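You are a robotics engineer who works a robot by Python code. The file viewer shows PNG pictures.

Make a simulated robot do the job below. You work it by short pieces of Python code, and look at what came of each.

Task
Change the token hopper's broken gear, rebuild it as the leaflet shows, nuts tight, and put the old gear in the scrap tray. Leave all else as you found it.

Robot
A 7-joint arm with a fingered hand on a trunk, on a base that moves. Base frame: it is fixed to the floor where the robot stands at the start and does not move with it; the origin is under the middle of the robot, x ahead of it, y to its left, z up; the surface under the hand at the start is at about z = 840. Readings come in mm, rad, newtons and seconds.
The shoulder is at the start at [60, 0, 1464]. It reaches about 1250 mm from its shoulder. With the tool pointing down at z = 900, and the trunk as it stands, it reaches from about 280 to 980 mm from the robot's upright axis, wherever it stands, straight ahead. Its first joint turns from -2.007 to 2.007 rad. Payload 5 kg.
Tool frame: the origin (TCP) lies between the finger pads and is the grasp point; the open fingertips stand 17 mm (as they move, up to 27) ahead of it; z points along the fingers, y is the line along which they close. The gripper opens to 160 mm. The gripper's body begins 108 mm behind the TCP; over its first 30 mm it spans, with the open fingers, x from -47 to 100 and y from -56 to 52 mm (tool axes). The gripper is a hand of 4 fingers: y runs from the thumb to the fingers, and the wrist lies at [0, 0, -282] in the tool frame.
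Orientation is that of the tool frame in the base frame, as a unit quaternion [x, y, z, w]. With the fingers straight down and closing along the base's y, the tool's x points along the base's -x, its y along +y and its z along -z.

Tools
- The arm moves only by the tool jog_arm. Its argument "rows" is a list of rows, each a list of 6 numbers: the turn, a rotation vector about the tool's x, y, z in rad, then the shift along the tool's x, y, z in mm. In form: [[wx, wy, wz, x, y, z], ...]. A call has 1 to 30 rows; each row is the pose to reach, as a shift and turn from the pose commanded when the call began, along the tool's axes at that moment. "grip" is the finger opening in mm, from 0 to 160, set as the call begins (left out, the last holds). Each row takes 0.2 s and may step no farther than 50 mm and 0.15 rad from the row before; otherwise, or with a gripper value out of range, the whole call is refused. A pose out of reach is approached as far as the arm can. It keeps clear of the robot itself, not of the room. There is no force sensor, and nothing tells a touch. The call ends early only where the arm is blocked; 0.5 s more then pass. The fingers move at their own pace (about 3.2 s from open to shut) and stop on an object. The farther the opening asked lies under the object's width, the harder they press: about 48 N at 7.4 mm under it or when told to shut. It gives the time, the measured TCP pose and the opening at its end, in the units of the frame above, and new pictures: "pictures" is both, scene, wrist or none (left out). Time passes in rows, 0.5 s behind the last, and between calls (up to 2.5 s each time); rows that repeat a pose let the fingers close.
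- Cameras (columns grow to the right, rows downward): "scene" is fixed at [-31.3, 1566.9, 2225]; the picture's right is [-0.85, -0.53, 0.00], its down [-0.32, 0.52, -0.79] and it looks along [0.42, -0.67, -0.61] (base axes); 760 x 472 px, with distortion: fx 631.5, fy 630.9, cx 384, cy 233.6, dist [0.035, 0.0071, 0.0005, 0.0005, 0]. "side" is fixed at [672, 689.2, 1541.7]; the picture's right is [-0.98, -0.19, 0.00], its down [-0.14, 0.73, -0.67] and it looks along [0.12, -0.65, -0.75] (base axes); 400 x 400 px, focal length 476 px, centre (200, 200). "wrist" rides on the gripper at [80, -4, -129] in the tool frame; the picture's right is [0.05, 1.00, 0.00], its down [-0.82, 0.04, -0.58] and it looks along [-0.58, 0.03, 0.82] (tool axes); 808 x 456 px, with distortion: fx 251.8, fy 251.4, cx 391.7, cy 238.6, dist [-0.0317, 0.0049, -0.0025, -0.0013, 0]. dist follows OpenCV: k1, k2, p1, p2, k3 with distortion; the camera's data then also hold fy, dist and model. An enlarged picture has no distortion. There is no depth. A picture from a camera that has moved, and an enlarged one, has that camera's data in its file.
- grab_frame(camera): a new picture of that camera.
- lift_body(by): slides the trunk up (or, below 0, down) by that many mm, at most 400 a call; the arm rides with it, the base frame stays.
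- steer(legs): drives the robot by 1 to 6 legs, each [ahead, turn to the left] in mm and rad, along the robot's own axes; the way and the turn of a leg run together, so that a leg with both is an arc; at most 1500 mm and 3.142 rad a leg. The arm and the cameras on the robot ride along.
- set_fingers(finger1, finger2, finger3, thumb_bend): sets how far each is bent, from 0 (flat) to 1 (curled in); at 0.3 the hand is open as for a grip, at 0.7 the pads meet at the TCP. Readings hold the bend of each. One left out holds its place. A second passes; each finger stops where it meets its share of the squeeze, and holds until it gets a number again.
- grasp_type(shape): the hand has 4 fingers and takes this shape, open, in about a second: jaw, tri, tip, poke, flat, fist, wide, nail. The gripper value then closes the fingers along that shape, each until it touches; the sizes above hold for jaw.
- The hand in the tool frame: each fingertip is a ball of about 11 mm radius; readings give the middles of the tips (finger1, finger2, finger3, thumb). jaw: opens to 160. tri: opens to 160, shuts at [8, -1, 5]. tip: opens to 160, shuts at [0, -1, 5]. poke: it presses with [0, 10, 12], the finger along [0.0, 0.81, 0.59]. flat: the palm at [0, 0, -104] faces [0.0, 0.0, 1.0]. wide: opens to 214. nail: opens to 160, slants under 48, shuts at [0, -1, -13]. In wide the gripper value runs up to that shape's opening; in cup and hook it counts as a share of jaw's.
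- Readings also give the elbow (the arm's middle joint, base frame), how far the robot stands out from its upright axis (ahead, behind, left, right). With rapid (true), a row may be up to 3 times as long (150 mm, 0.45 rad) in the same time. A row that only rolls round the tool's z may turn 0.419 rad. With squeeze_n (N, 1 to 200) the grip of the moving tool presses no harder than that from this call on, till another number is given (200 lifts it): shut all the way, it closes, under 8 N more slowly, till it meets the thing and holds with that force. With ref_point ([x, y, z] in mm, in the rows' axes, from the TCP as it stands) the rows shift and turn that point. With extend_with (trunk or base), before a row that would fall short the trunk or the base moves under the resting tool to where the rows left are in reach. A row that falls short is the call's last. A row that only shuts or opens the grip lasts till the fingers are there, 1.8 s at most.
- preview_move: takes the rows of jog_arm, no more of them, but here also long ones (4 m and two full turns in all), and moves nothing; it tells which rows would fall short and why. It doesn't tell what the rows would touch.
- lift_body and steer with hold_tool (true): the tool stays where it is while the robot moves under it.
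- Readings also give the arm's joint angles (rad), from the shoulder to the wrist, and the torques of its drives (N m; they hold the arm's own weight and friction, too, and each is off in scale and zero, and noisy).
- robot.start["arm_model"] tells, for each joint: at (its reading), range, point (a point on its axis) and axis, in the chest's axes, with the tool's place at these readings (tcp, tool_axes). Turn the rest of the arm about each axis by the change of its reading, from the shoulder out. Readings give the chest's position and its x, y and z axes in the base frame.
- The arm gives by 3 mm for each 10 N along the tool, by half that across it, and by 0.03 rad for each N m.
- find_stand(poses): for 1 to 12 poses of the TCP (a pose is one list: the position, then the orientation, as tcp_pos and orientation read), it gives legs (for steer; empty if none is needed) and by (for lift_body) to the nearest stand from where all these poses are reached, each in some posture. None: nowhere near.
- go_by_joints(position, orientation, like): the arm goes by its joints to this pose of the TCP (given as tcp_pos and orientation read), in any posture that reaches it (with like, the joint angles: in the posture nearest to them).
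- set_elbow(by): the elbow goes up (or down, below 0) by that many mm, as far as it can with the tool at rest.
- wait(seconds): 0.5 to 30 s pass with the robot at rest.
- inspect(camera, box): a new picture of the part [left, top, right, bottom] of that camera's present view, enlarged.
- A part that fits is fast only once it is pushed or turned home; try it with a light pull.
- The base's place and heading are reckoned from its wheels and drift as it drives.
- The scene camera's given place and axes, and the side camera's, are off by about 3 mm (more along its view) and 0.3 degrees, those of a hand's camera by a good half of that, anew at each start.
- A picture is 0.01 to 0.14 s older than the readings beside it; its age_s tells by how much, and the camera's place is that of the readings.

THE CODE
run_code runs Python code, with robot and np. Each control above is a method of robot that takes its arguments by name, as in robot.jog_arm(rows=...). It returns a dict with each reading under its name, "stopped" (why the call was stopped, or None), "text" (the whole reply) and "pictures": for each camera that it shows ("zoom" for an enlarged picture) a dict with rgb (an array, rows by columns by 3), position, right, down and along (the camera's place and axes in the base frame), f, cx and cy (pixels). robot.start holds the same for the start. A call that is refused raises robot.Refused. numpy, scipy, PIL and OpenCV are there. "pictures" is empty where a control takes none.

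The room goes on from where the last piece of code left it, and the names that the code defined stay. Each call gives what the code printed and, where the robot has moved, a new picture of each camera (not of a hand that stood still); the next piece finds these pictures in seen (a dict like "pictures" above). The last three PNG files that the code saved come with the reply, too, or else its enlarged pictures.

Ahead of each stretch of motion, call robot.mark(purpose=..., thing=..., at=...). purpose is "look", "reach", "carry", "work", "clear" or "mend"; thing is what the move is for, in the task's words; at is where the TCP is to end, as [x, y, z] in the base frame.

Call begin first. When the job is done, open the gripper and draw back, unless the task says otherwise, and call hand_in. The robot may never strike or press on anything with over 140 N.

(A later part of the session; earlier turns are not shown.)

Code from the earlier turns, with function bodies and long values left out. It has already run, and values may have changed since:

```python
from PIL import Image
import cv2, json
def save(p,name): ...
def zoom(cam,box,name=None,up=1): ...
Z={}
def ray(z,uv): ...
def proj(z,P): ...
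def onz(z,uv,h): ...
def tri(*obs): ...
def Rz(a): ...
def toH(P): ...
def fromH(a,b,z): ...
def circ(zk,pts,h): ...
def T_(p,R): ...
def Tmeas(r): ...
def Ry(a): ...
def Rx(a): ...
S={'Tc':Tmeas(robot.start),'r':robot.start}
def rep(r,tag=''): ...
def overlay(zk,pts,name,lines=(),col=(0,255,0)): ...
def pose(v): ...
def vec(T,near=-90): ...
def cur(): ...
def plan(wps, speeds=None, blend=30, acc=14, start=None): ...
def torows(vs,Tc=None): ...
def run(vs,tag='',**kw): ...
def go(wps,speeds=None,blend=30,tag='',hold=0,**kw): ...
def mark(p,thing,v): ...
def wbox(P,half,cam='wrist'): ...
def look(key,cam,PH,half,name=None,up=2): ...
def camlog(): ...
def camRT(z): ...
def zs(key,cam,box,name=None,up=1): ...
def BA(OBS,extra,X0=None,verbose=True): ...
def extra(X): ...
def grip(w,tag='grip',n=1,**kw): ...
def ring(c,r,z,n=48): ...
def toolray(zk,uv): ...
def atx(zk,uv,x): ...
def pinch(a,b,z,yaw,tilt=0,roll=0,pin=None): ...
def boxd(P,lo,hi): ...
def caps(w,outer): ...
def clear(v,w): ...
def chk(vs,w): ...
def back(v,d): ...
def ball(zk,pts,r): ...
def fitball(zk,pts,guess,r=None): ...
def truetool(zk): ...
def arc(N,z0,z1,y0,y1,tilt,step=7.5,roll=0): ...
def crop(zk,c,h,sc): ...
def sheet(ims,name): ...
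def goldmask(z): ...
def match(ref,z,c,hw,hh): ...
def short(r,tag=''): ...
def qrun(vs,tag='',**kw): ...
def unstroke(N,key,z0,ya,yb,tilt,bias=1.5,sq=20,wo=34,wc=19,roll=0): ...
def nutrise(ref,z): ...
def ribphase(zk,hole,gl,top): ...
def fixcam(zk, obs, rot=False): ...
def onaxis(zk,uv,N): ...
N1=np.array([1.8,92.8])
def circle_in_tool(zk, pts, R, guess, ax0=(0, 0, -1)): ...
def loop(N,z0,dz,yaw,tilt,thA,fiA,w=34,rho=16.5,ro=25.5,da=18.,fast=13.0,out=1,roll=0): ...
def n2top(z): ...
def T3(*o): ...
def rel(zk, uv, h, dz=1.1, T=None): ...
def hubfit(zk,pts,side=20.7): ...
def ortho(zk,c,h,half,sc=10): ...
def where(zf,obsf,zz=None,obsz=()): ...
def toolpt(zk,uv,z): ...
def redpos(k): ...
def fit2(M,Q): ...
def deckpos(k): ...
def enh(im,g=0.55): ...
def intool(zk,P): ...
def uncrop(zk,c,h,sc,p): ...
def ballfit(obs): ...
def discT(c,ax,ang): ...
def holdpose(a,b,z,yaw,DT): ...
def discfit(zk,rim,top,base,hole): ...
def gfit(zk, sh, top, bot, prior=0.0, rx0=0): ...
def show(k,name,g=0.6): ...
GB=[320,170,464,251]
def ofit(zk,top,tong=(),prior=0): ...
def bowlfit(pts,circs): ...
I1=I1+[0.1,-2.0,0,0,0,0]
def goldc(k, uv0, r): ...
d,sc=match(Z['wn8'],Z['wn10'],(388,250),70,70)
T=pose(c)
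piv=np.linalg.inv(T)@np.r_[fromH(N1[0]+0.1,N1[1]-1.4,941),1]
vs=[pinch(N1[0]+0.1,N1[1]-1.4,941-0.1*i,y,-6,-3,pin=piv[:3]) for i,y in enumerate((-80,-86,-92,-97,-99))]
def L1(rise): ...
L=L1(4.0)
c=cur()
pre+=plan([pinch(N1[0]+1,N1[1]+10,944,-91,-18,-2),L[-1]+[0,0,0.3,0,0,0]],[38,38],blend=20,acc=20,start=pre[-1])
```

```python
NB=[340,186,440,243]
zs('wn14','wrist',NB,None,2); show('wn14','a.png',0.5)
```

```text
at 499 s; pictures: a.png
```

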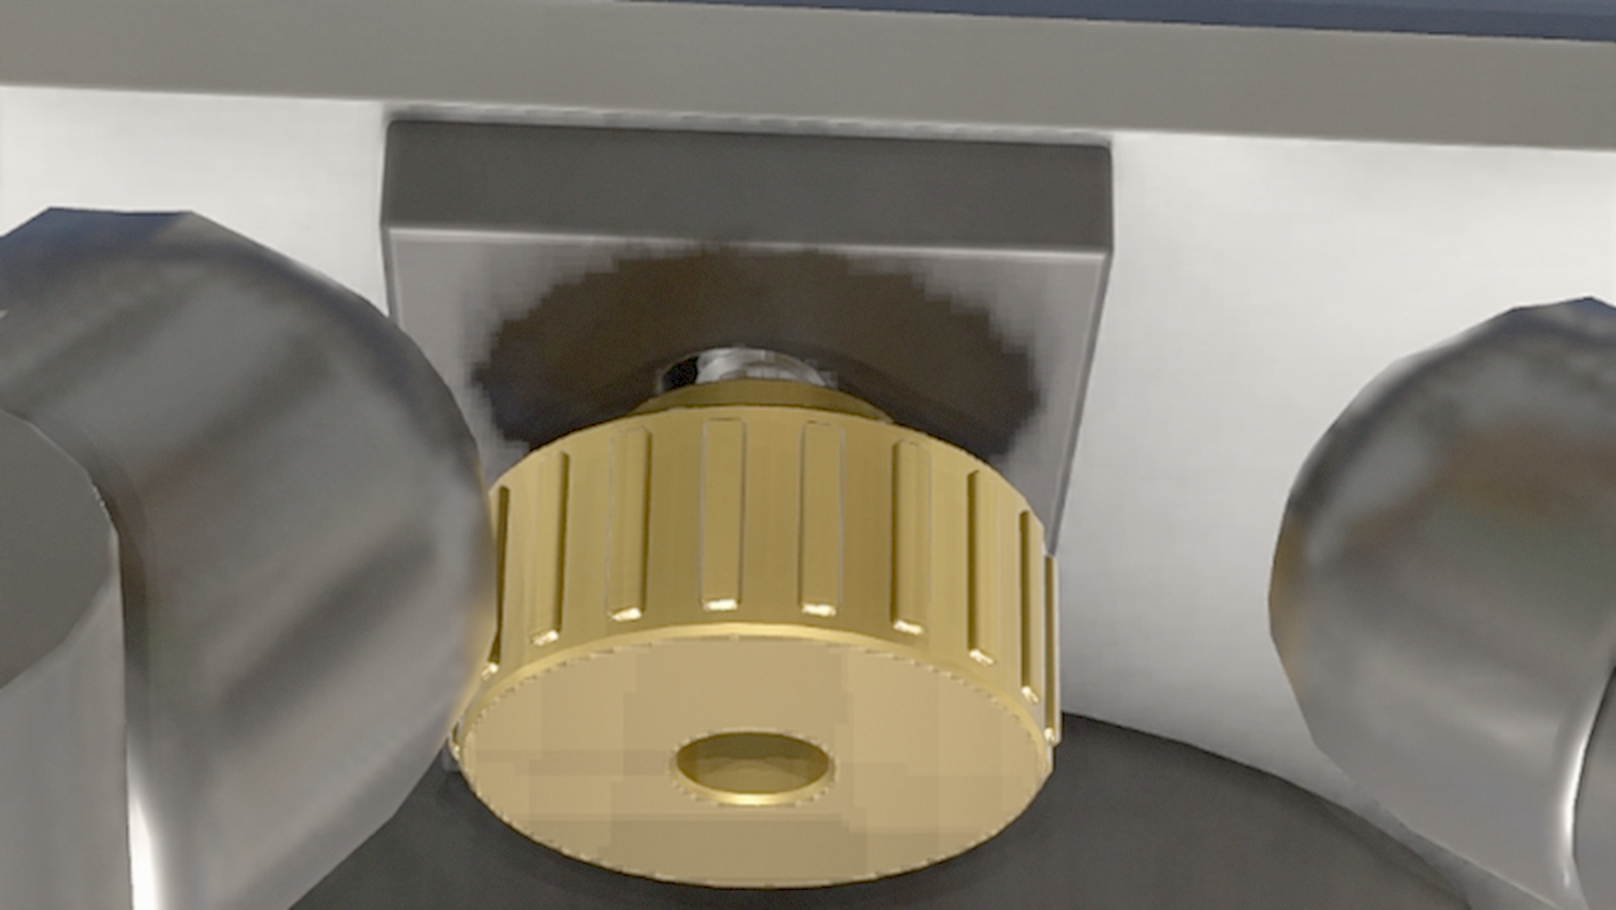

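```python
def onb(k,uv,b):
    p,d=ray(k,uv); q=toH(p+d*100); p=toH(p); d=q-p; return p+d*(b-p[1])/d[1]
print('ear top',onb('wn14',(750,241),105.3),'ear bottom',onb('wn14',(750,133),105.3),'deck top',onb('wn14',(750,117),106.2))
print('nut front top',onb('wn14',(752,628),105.8),'front bottom',onb('wn14',(755,405),105.8),'hole',onb('wn14',(753,768),92.8),'back',onb('wn14',(755,887),79.8))
def n1h(k):
    z=Z[k]; a=np.asarray(z['rgb']).astype(float); up=z['up']
    g=(a[...,0]-a[...,2])/(a[...,0]+a[...,2]+10)>0.14
    g&=a[...,0]>45
    n,lab,st,cen=cv2.connectedComponentsWithStats(g.astype(np.uint8)); i=1+np.argmax(st[1:,4]); m=lab==i
    ys,xs=np.nonzero(m); u=int(xs[ys>ys.max()-4].mean()); col=np.nonzero(m[:,u-6:u+7].mean(1)>.5)[0]; vb=col.max()+1
    # deck's front edge (dark to bright going down), left and right of the ear
    G=cv2.GaussianBlur(a.mean(2),(0,0),1); zz_=[]
    for aa in (-22,24):
        uu,vv=proj(z,fromH(aa,106.2,917.3))/up; uu=int(uu); vv=int(vv); lo=max(vv-30,1)
        p=G[lo:vv+30,uu-4:uu+5].mean(1); j=np.argmax(np.abs(np.diff(p))); zz_.append(onb(k,((uu+.5)*up,(lo+j+1)*up),106.2)[2])
    return onb(k,(u*up,vb*up),79.8)[2]-np.mean(zz_)+917.3,np.round(zz_,2)
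print(n1h('wn14'))
for k in ('n1ref','n1ref2','pa','pb','pc','ra','rb'):
    try: print(k,Z[k]['f'],vec(truetool(k),-90).round(0),n1h(k))
    except Exception as e: print(k,e)
```

```text
ear top [  1.82 105.3  924.53] ear bottom [  1.71 105.3  918.94] deck top [  1.67 106.2  918.73]
nut front top [  2.26 105.8  943.68] front bottom [  2.18 105.8  933.04] hole [  2.74  92.8  943.75] back [  3.27  79.8  943.65]
(np.float64(942.2723795512917), array([918.64, 918.78]))
n1ref 1265.9 [  1.  95. 941. -44. -30.   0.] (np.float64(933.024595285228), array([918.4 , 919.76]))
n1ref2 1265.9 [  4. 116. 943. -90. -30.  -0.] (np.float64(941.8706708545502), array([917.59, 917.65]))
code172:17: RuntimeWarning: Mean of empty slice.
  p=G[lo:vv+30,uu-4:uu+5].mean(1); j=np.argmax(np.abs(np.diff(p))); zz_.append(onb(k,((uu+.5)*up,(lo+j+1)*up),106.2)[2])
pa attempt to get argmax of an empty sequence
pb attempt to get argmax of an empty sequence
pc attempt to get argmax of an empty sequence
ra 1267.1 [ 13. 103. 944. -90. -30.   0.] (np.float64(941.8849017583971), array([917.99, 917.88]))
rb 1267.1 [ 10.  93. 943. -90. -30.   0.] (np.float64(941.5771749992501), array([917.7 , 917.66]))
at 499 s; pictures: none, as the robot has not moved
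```

```python
h=942.3
for i in range(4):
    s=qrun(L1(h-939.4),'n1-loop')
    zs('wn15','wrist',NB,None,2); h2,e=n1h('wn15'); print(s,round(h2,2),e)
    step=h-h2; h=h2
    if h-939.4<0.75 or step<0.2: break
show('wn15','a.png',0.5)
```

```text
dp=[-0.15  2.29  1.36] drz=-3 w=33.6 tau7=0.85 941.51 [915.93 916.07]
dp=[0.64 0.81 0.36] drz=-4 w=32.9 tau7=0.82 941.04 [917.53 917.66]
dp=[ 0.06 -0.42 -0.21] drz=-4 w=33.7 tau7=0.84 940.24 [915.87 916.  ]
dp=[0.9  1.06 2.19] drz=-1 w=31.9 tau7=0.77 939.85 [916.16 916.38]
at 521 s; pictures: scene, wrist, side, a.png
```

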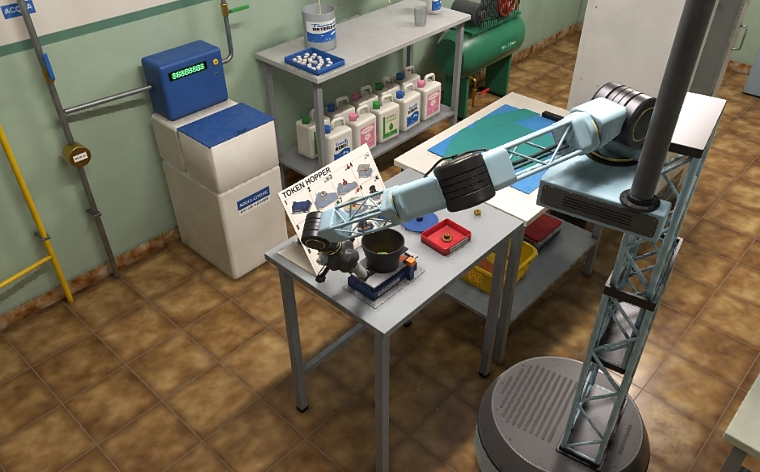

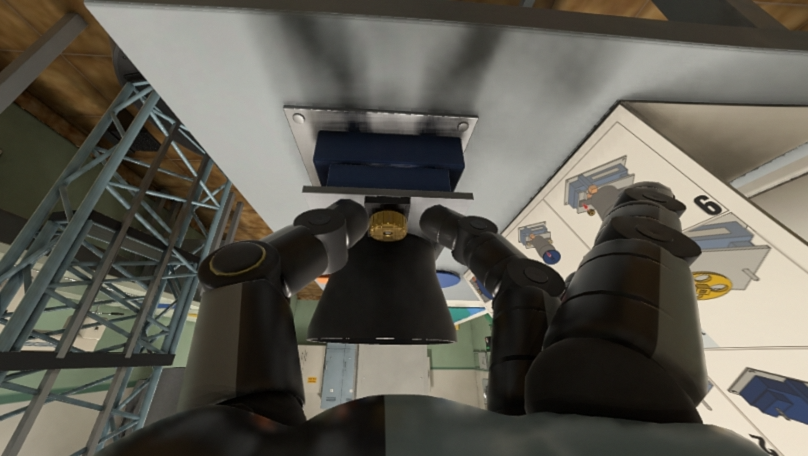

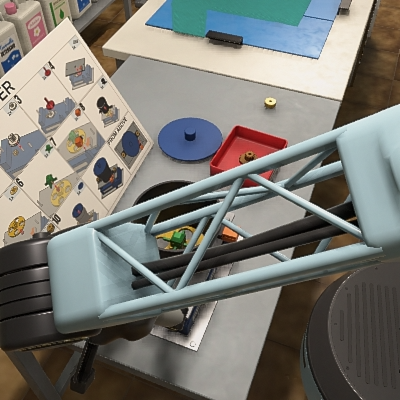

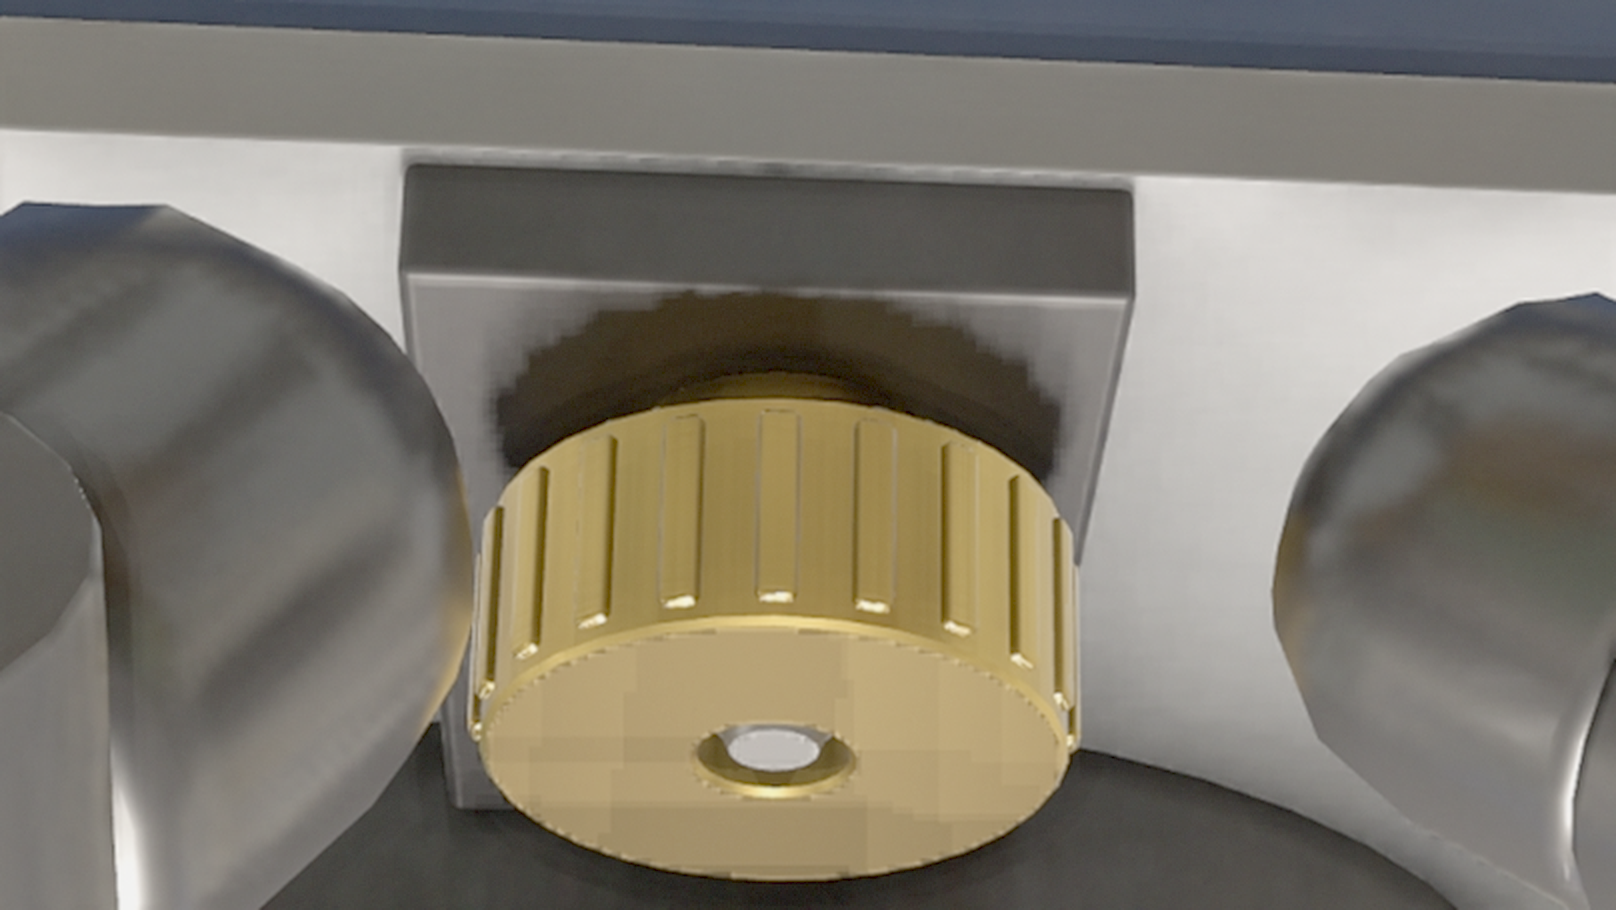

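```python
ims=[]
for k in ('w3','w4','w5','w5a','wn15'):
    z=Z[k]; print(k,z['f'],vec(truetool(k),-90).round(0))
for k in ('w4','w5','wn15'):
    z=Z[k]; u=proj(z,fromH(*N1,938)); dist=np.linalg.norm(camRT(z)[1]-fromH(*N1,938)); h=16*z['f']/dist
    ims.append(enh(crop(k,u,h,265/h),0.6))
sheet(ims,'cmp.png')
```

```text
w3 237.8 [   2.    0. 1028.  -90.   -0.   -0.]
w4 237.8 [ 115. -320.  879. -125.   -0.   -0.]
w5 237.8 [   9.  106.  964. -110.  -30.    0.]
w5a 1265.9 [   9.  106.  964. -110.  -30.    0.]
wn15 2003.8 [  4. 119. 946. -90. -30.  -1.]
at 521 s; pictures: cmp.png
```

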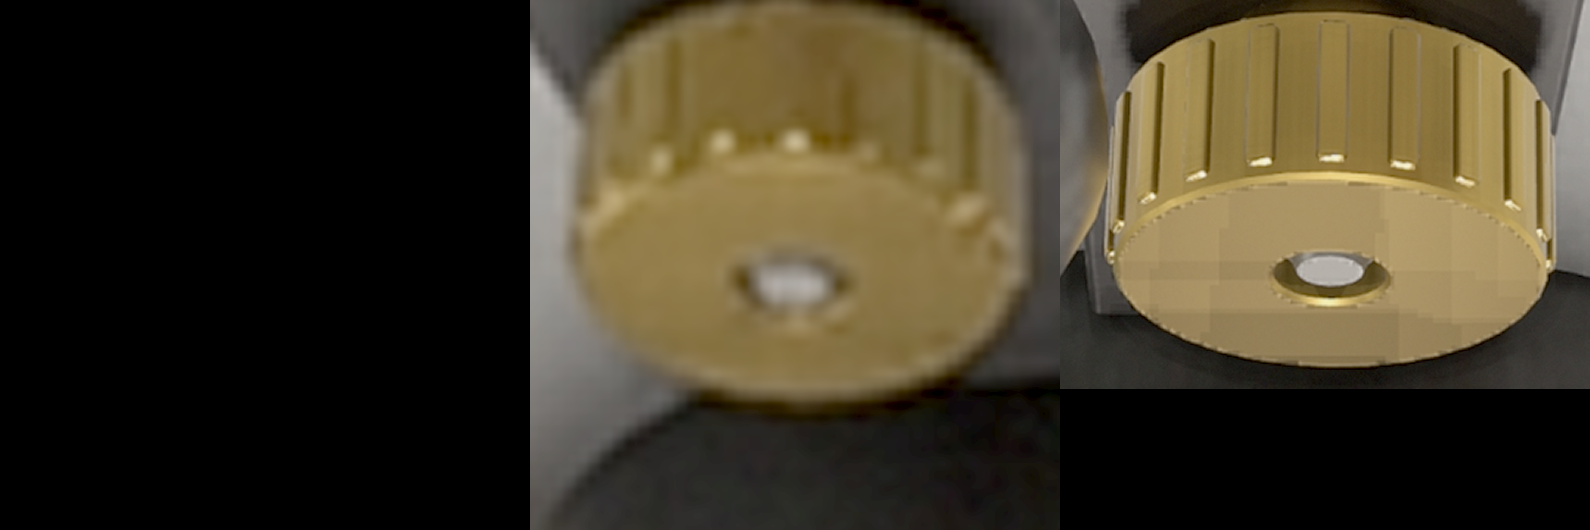

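```python
ims=[]
for k in ('w5a','w6a','wn15'):
    z=Z[k]; u=proj(z,fromH(*N1,939.4)); dist=np.linalg.norm(camRT(z)[1]-fromH(*N1,938)); h=7*z['f']/dist
    ims.append(enh(crop(k,u,h,265/h),0.6))
sheet(ims,'cmp.png')
```

```text
at 521 s; pictures: cmp.png
```

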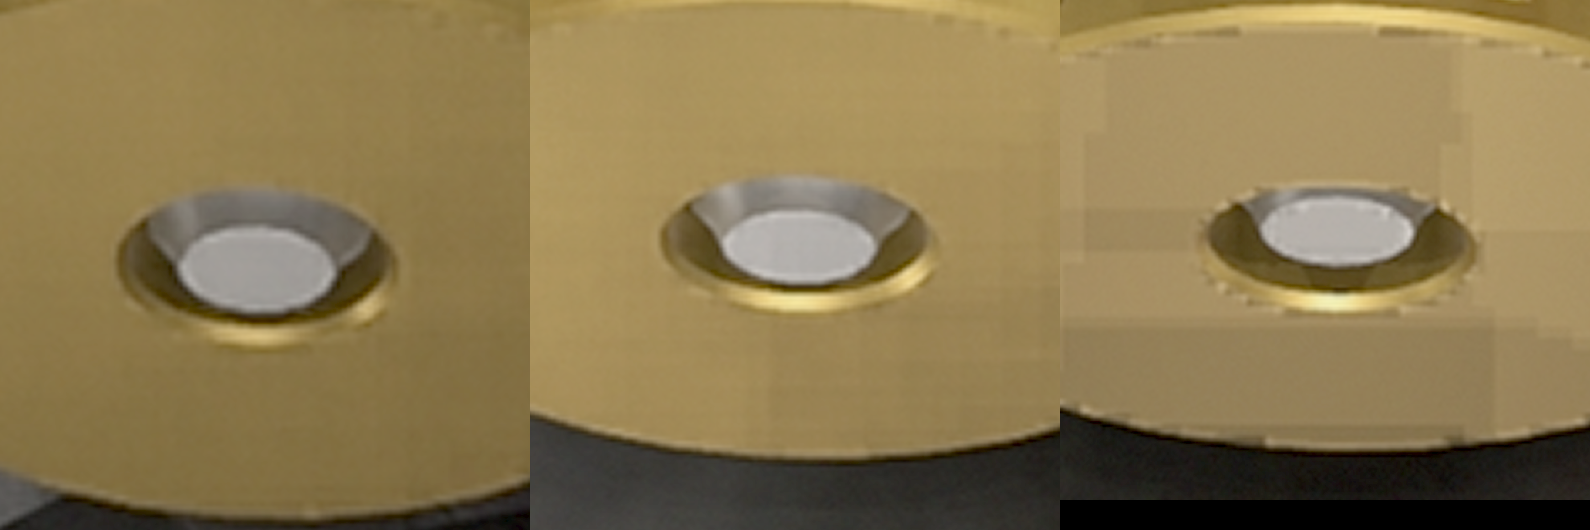

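```python
print(qrun(L1(0.0),'n1-loop'))
zs('wn16','wrist',NB,None,2); print(n1h('wn16'))
def holes(keys,N,name='cmp.png'):
    ims=[]
    for k in keys:
        z=Z[k]; u=proj(z,fromH(*N,939.4)); dist=np.linalg.norm(camRT(z)[1]-fromH(*N,938)); h=7*z['f']/dist
        ims.append(enh(crop(k,u,h,265/h),0.6))
    sheet(ims,name)
holes(('w6a','wn15','wn16'),N1); show('wn16','a.png',0.5)
```

```text
dp=[1.07 0.18 1.71] drz=-4 w=33.1 tau7=0.86
(np.float64(939.0499614966122), array([917.48, 917.59]))
at 526 s; pictures: scene, wrist, side, cmp.png, a.png
```

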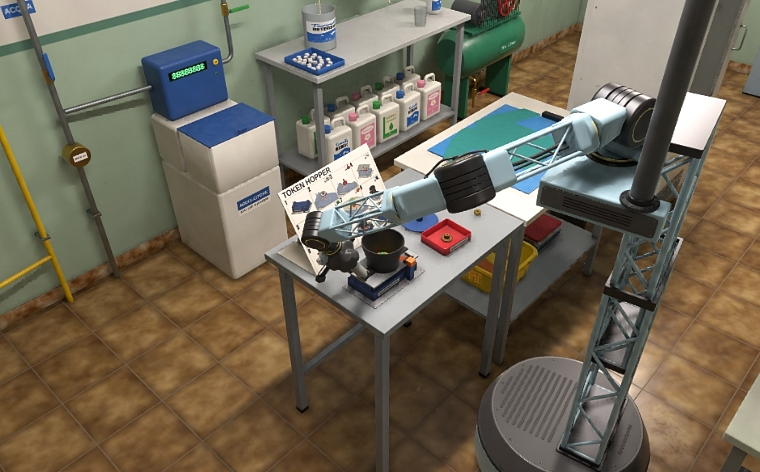

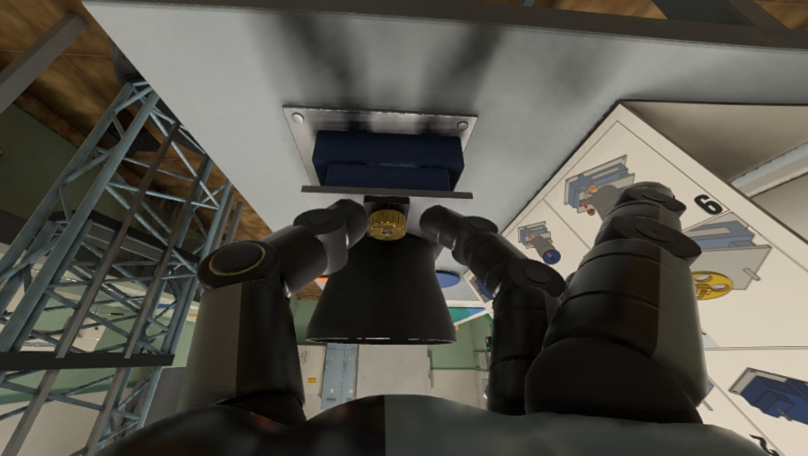

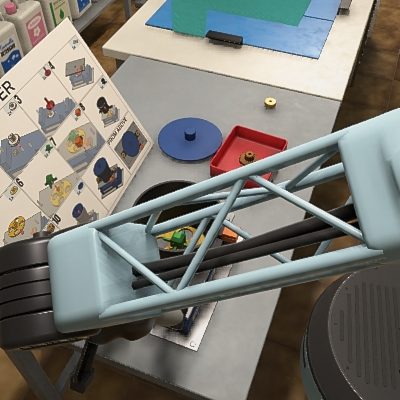

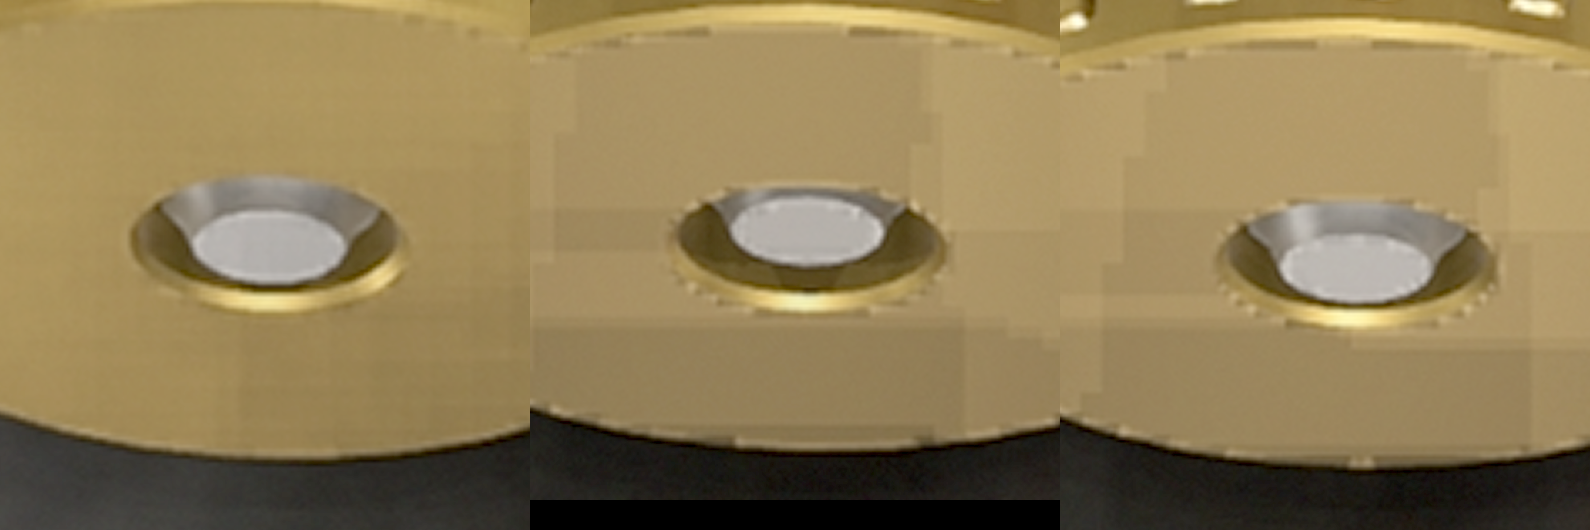

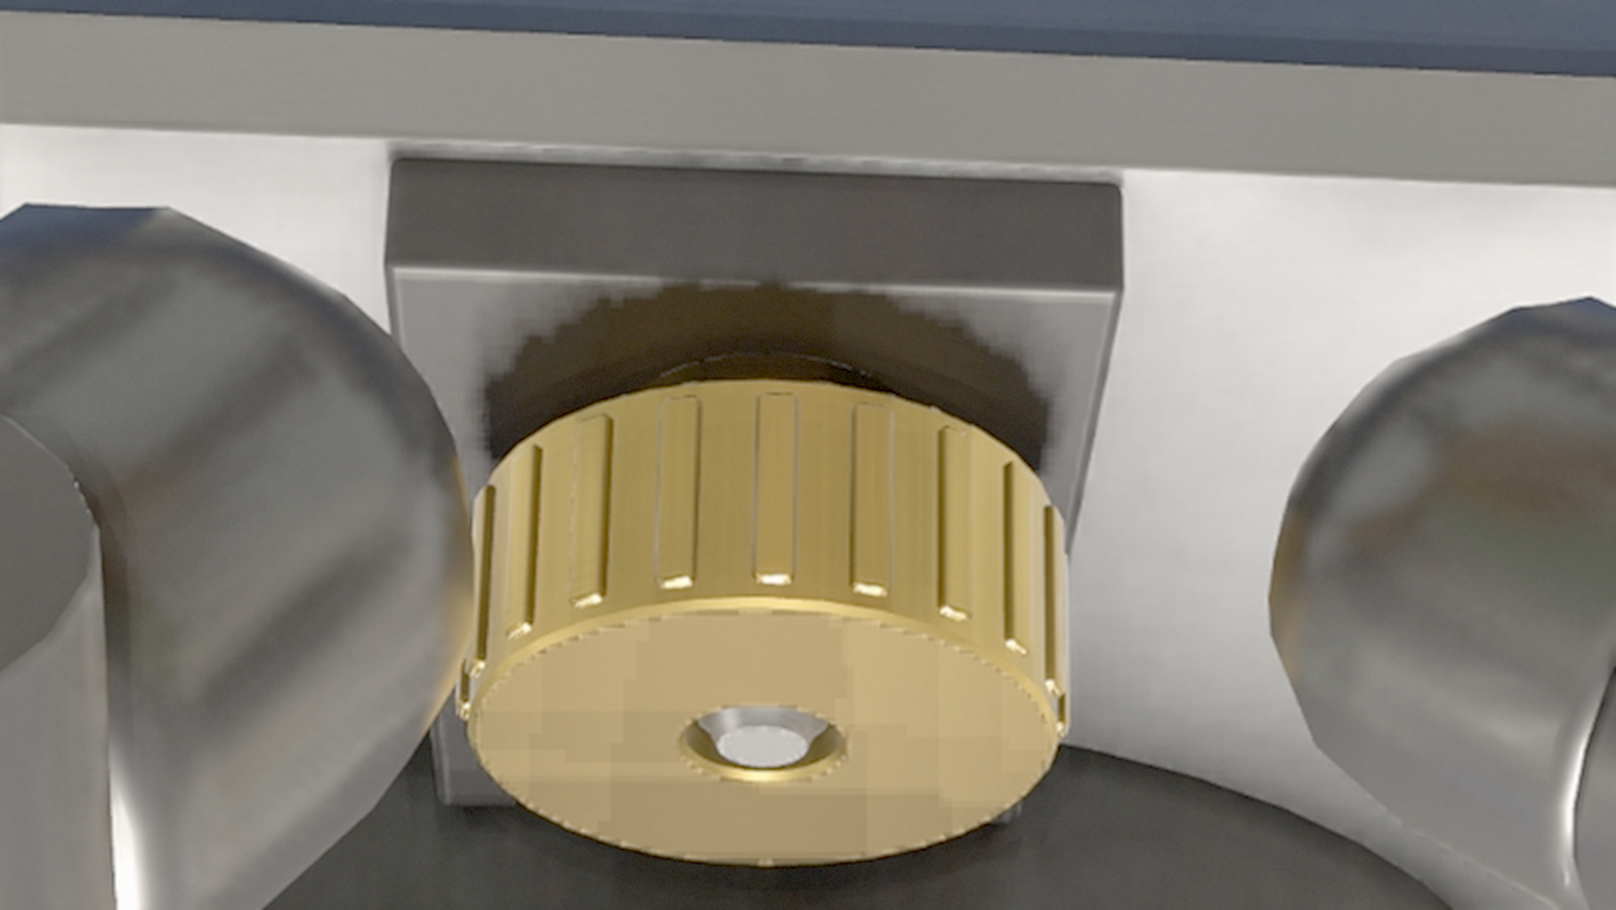

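```python
vs=plan([pinch(N1[0]-0.3,N1[1]+2,938,-86,-30,-1),pinch(N1[0]-0.2,N1[1],936.3,-64,-30,0)],[12,35],blend=6,acc=16)
chk(vs,34)
print(qrun(vs,'n1-to-pinch'))
print(qrun([vs[-1]]*5,'n1-pinch',grip=17,squeeze_n=48))
TB=[345,185,440,239]
zs('t0','wrist',TB,None,2)
NN=np.array([N1[0]-0.2,N1[1]])
y=-64
for i in range(2):
    print(y-10,qrun(arc(NN,936.3,936.3,y,y-10,-30,5),'n1-tight')); y-=10
    zs('t%d'%(i+1),'wrist',TB,None,2)
    if abs(S['r']['joint torques'][6]-0.8)>0.45: break
sheet([enh(Image.fromarray(np.asarray(Z['t%d'%j]['rgb']).astype(np.uint8)[:,140:670]),0.6) for j in range(i+2)],'cmp.png')
```

```text
7 rows; clearance bowl,deck,orange,rib,leaflet,table,boxes [ 18.7   3.8 112.6 147.2  74.1  57.7  13.1] [6 6 6 6 0 6 6]
dp=[ 1.2   0.03 -0.04] drz=-5 w=33.7 tau7=0.84
dp=[ 0.96 -0.32 -0.14] drz=-4 w=22.7 tau7=0.76
-74 dp=[ 0.78 -0.22 -0.04] drz=2 w=22.7 tau7=0.76
-84 dp=[ 0.6  -0.15 -0.04] drz=1 w=22.7 tau7=0.72
at 532 s; pictures: scene, wrist, side, cmp.png
```

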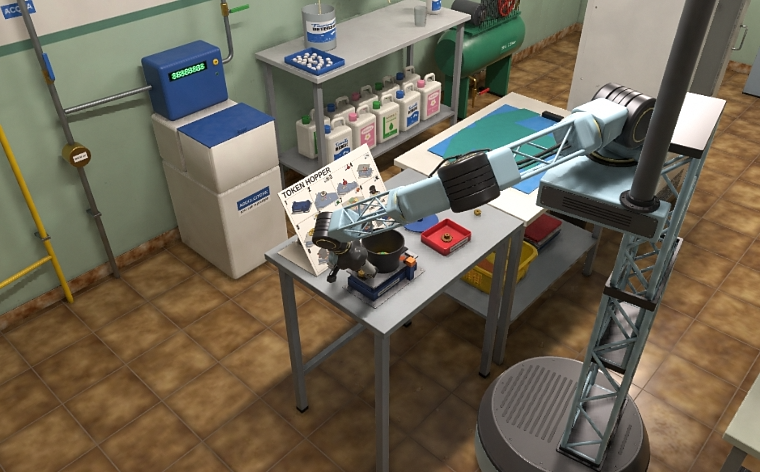

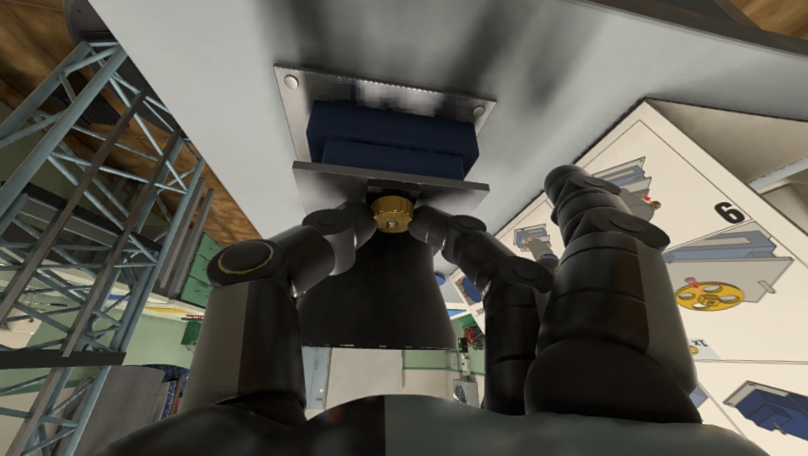

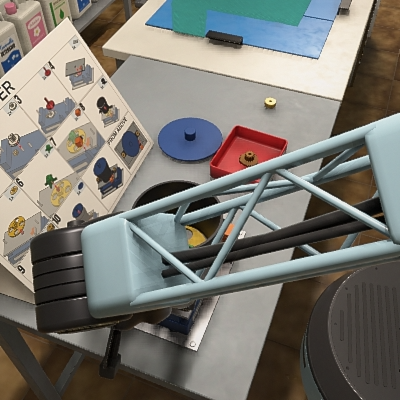

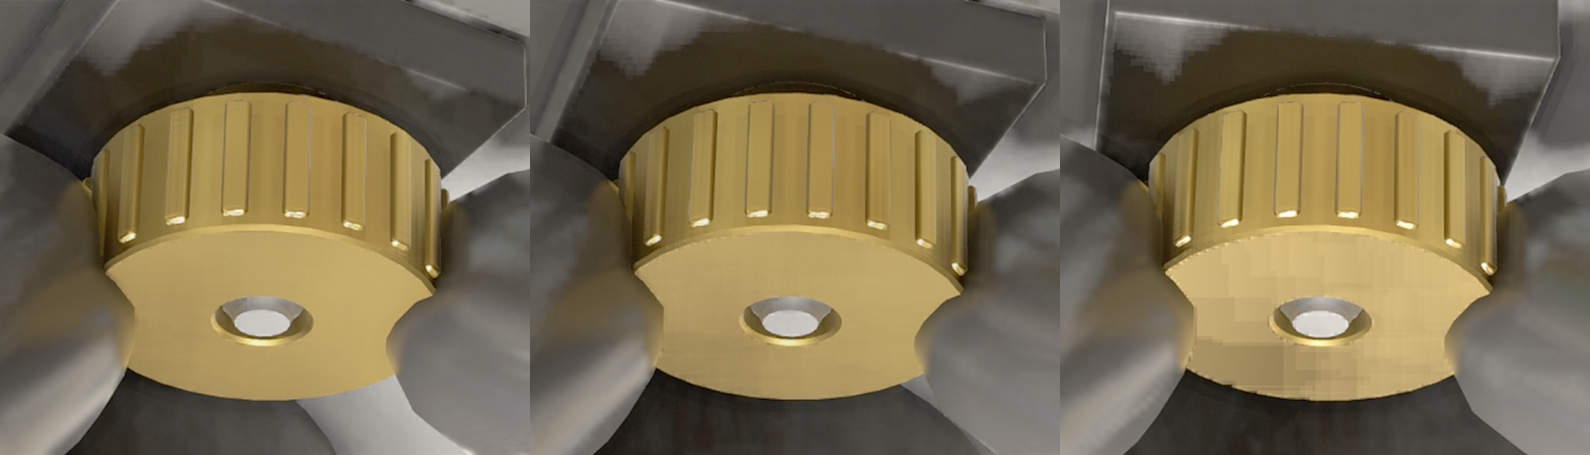

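```python
ks=['t2']
for i in range(2):
    print(y-13,qrun(arc(NN,936.3,936.3,y,y-13,-30,6.5),'n1-tight'),S['r']['joint torques']); y-=13
    k='t%d'%(i+3); zs(k,'wrist',TB,None,2); ks.append(k)
    if abs(S['r']['joint torques'][6]-0.8)>0.45: break
def trio(ks): sheet([enh(Image.fromarray(np.asarray(Z[k]['rgb']).astype(np.uint8)[:,140:670]),0.6) for k in ks],'cmp.png')
trio(ks)
```

```text
-97 dp=[ 0.43 -0.19 -0.04] drz=2 w=22.7 tau7=0.79 [0.27, -48.69, -18.93, -6.25, -0.24, -0.21, 0.79]
-110 dp=[ 0.86 -1.03  1.36] drz=3 w=22.7 tau7=0.82 [-0.7, -50.46, -17.56, -6.65, 0.29, -0.02, 0.82]
at 534 s; pictures: scene, wrist, side, cmp.png
```

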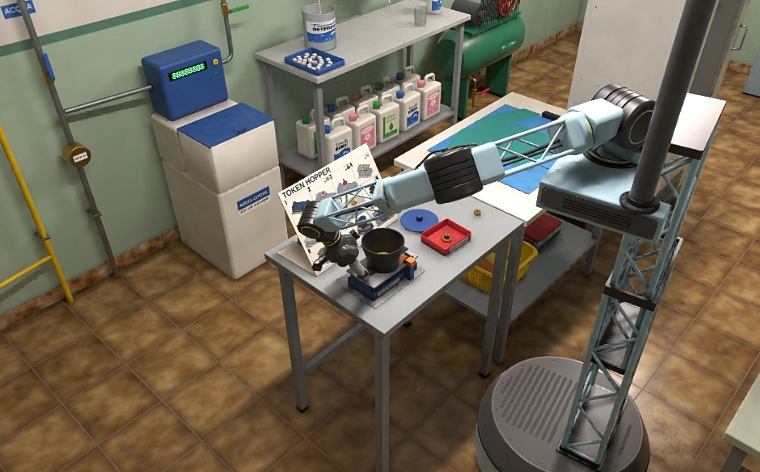

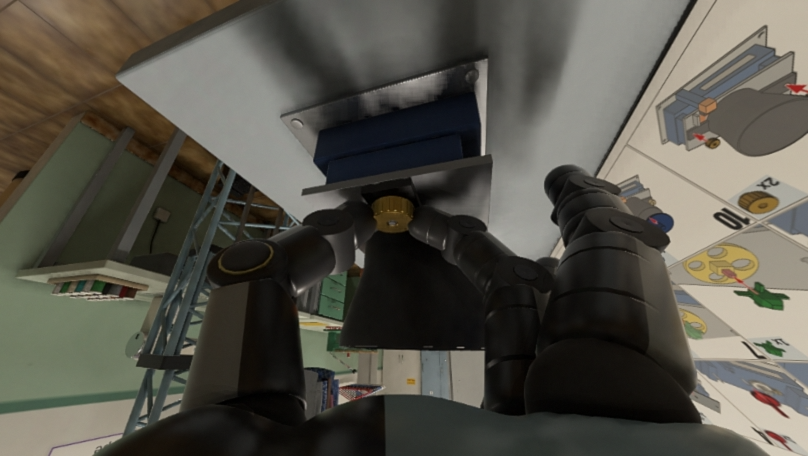

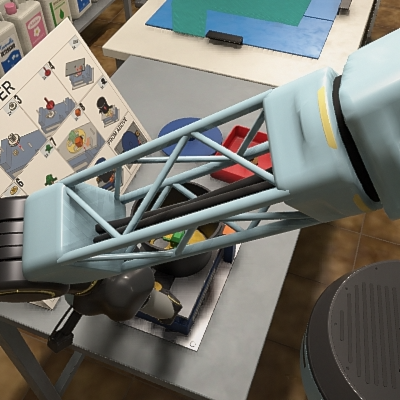

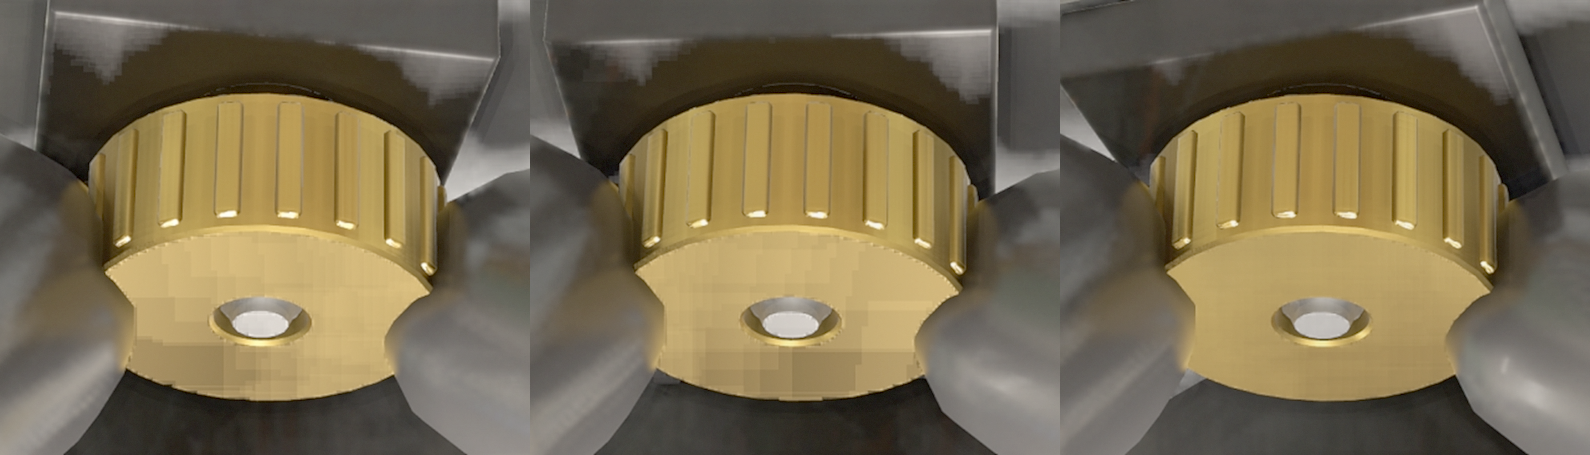

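```python
holes(('w6a','t0','t4'),N1)
zs('t4c','wrist',[368,188,418,216],None,2); show('t4c','a.png',0.4)
z=Z['w6b']; print(vec(truetool('w6b'),-90).round(0),vec(truetool('w6c'),-90).round(0))
u=proj(Z['w6a'],fromH(N1[0],N1[1]+8,926)); enh(crop('w6a',u,130,3.4),0.4).save('b.png')
```

```text
[   2.   94.  940. -110.  -30.   -0.] [  1.  95. 941. -44. -30.   0.]
at 534 s; pictures: cmp.png, a.png, b.png
```

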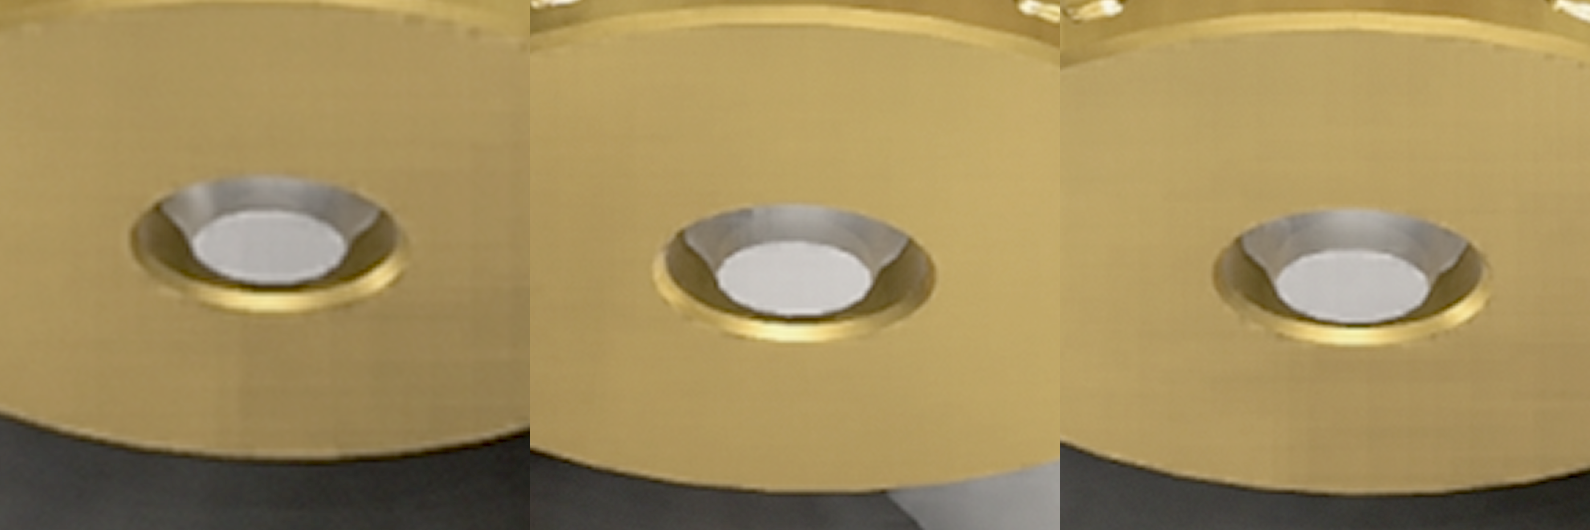

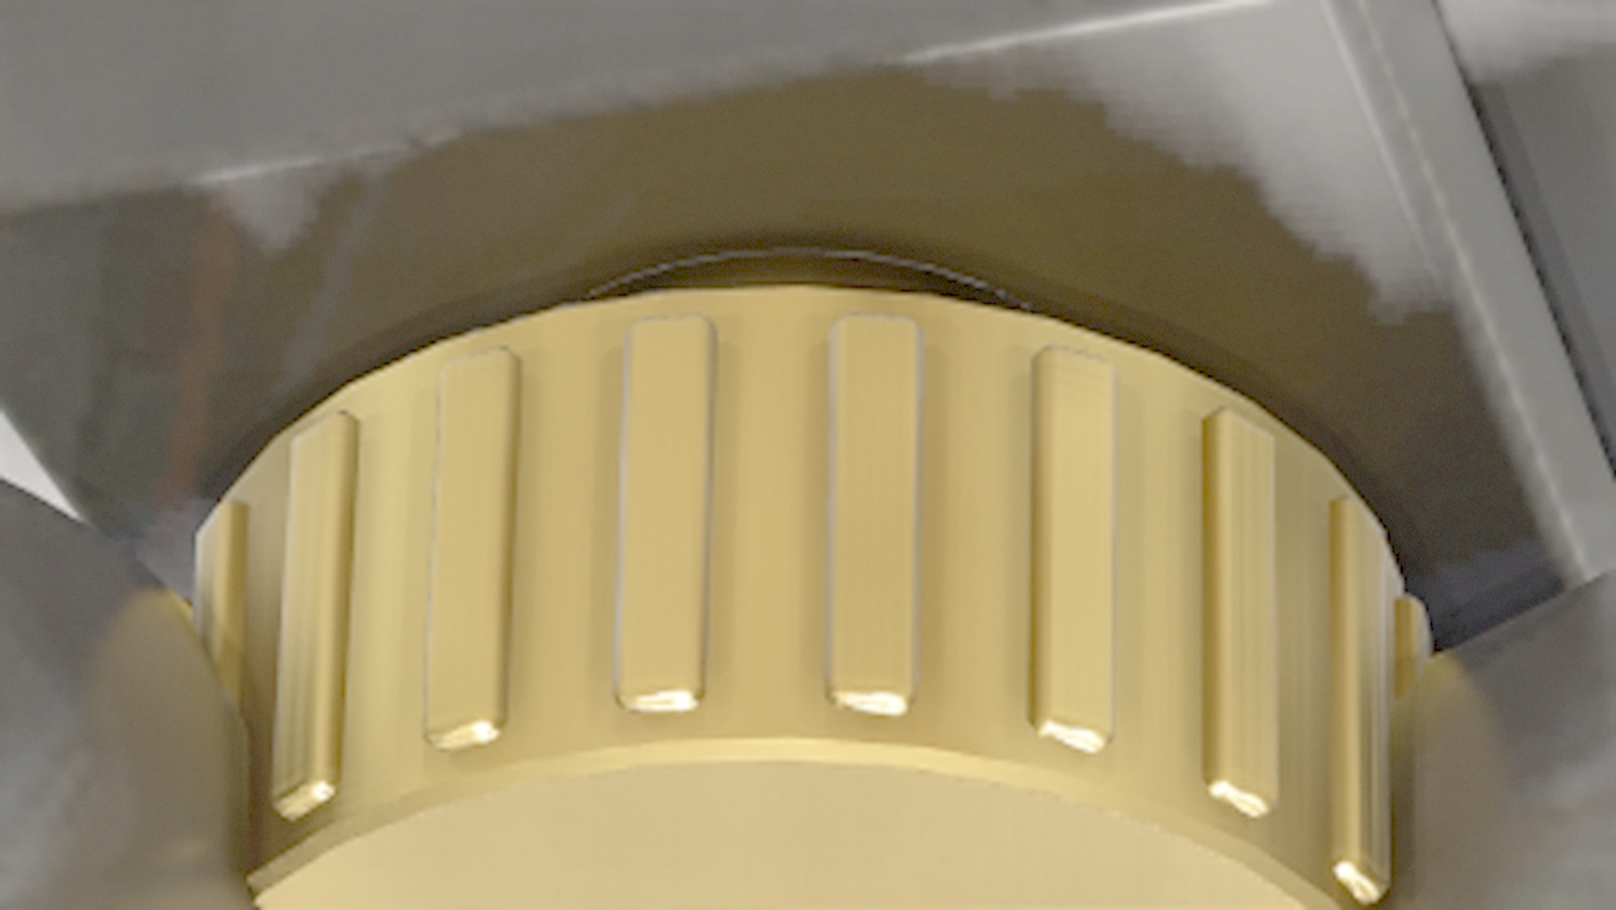

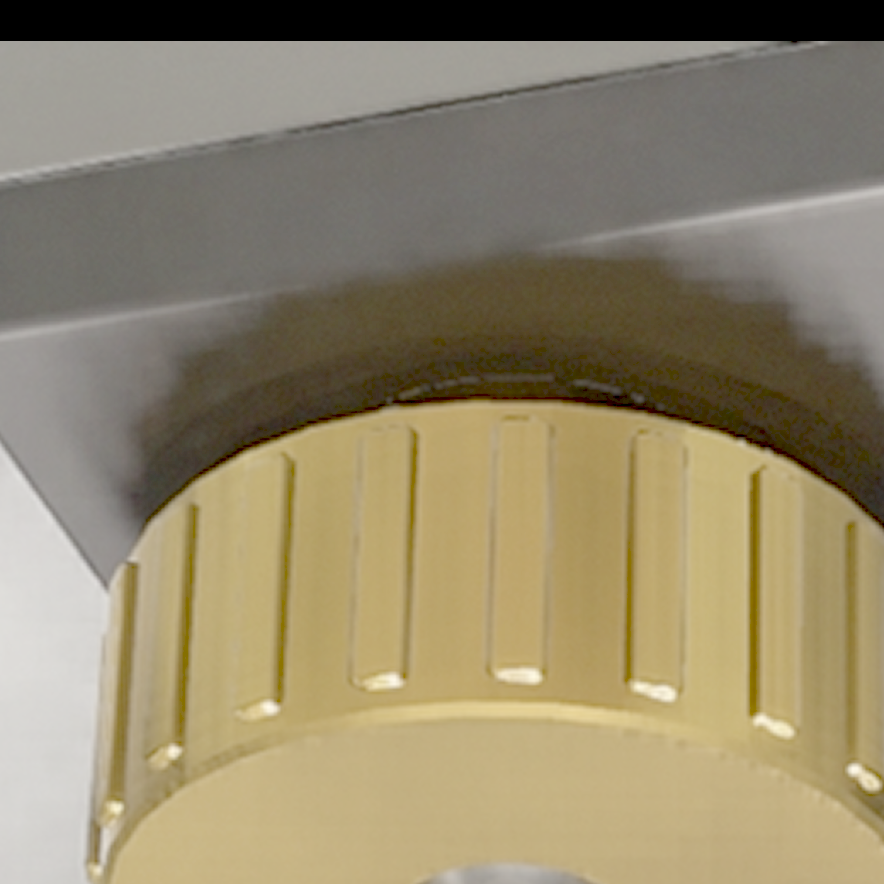

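```python
print(qrun([cur()]*2+arc(NN,936.3,936.3,-110,-62,-30,8.3),'n1-back',grip=34))
zs('t5o','wrist',TB,None,2)
print(qrun([cur()]*4,'n1-pinch',grip=17,squeeze_n=48)); zs('t5','wrist',TB,None,2)
y=-62; ks=['t5']
def ribs(k):
    a=np.asarray(Z[k]['rgb']).astype(float).mean(2); p=a[150:195,290:520].mean(0); p=p-cv2.GaussianBlur(p[None],(0,0),12)[0]; return p
def ribshift(k0,k1):
    a,b=ribs(k0),ribs(k1); c=[np.dot(a[35:-35],b[35+s:len(b)-35+s]) for s in range(-30,31)]; return (np.argmax(c)-30)/61*18
print('earlier',[round(ribshift('t0',k),1) for k in ('t1','t2','t3','t4')])
for i in range(2):
    s=qrun(arc(NN,936.3,936.3,y,y-12,-30,6),'n1-tight'); y-=12
    k='t%d'%(i+6); zs(k,'wrist',TB,None,2); ks.append(k); sh=ribshift('t5',k); print(y,s,round(sh,1))
    if abs(S['r']['joint torques'][6]-0.8)>0.35 or abs(sh)>5: break
trio(ks)
```

```text
dp=[0.69 1.48 1.86] drz=1 w=33.8 tau7=0.84
dp=[-0.53  1.46  1.06] drz=3 w=22.7 tau7=0.84
earlier [np.float64(-1.8), np.float64(-2.1), np.float64(-2.7), np.float64(-2.7)]
-74 dp=[1.57 0.44 0.76] drz=3 w=22.6 tau7=0.89 -2.1
-86 dp=[ 0.8  -0.    1.36] drz=2 w=22.5 tau7=0.8 4.1
at 541 s; pictures: scene, wrist, side, cmp.png
```

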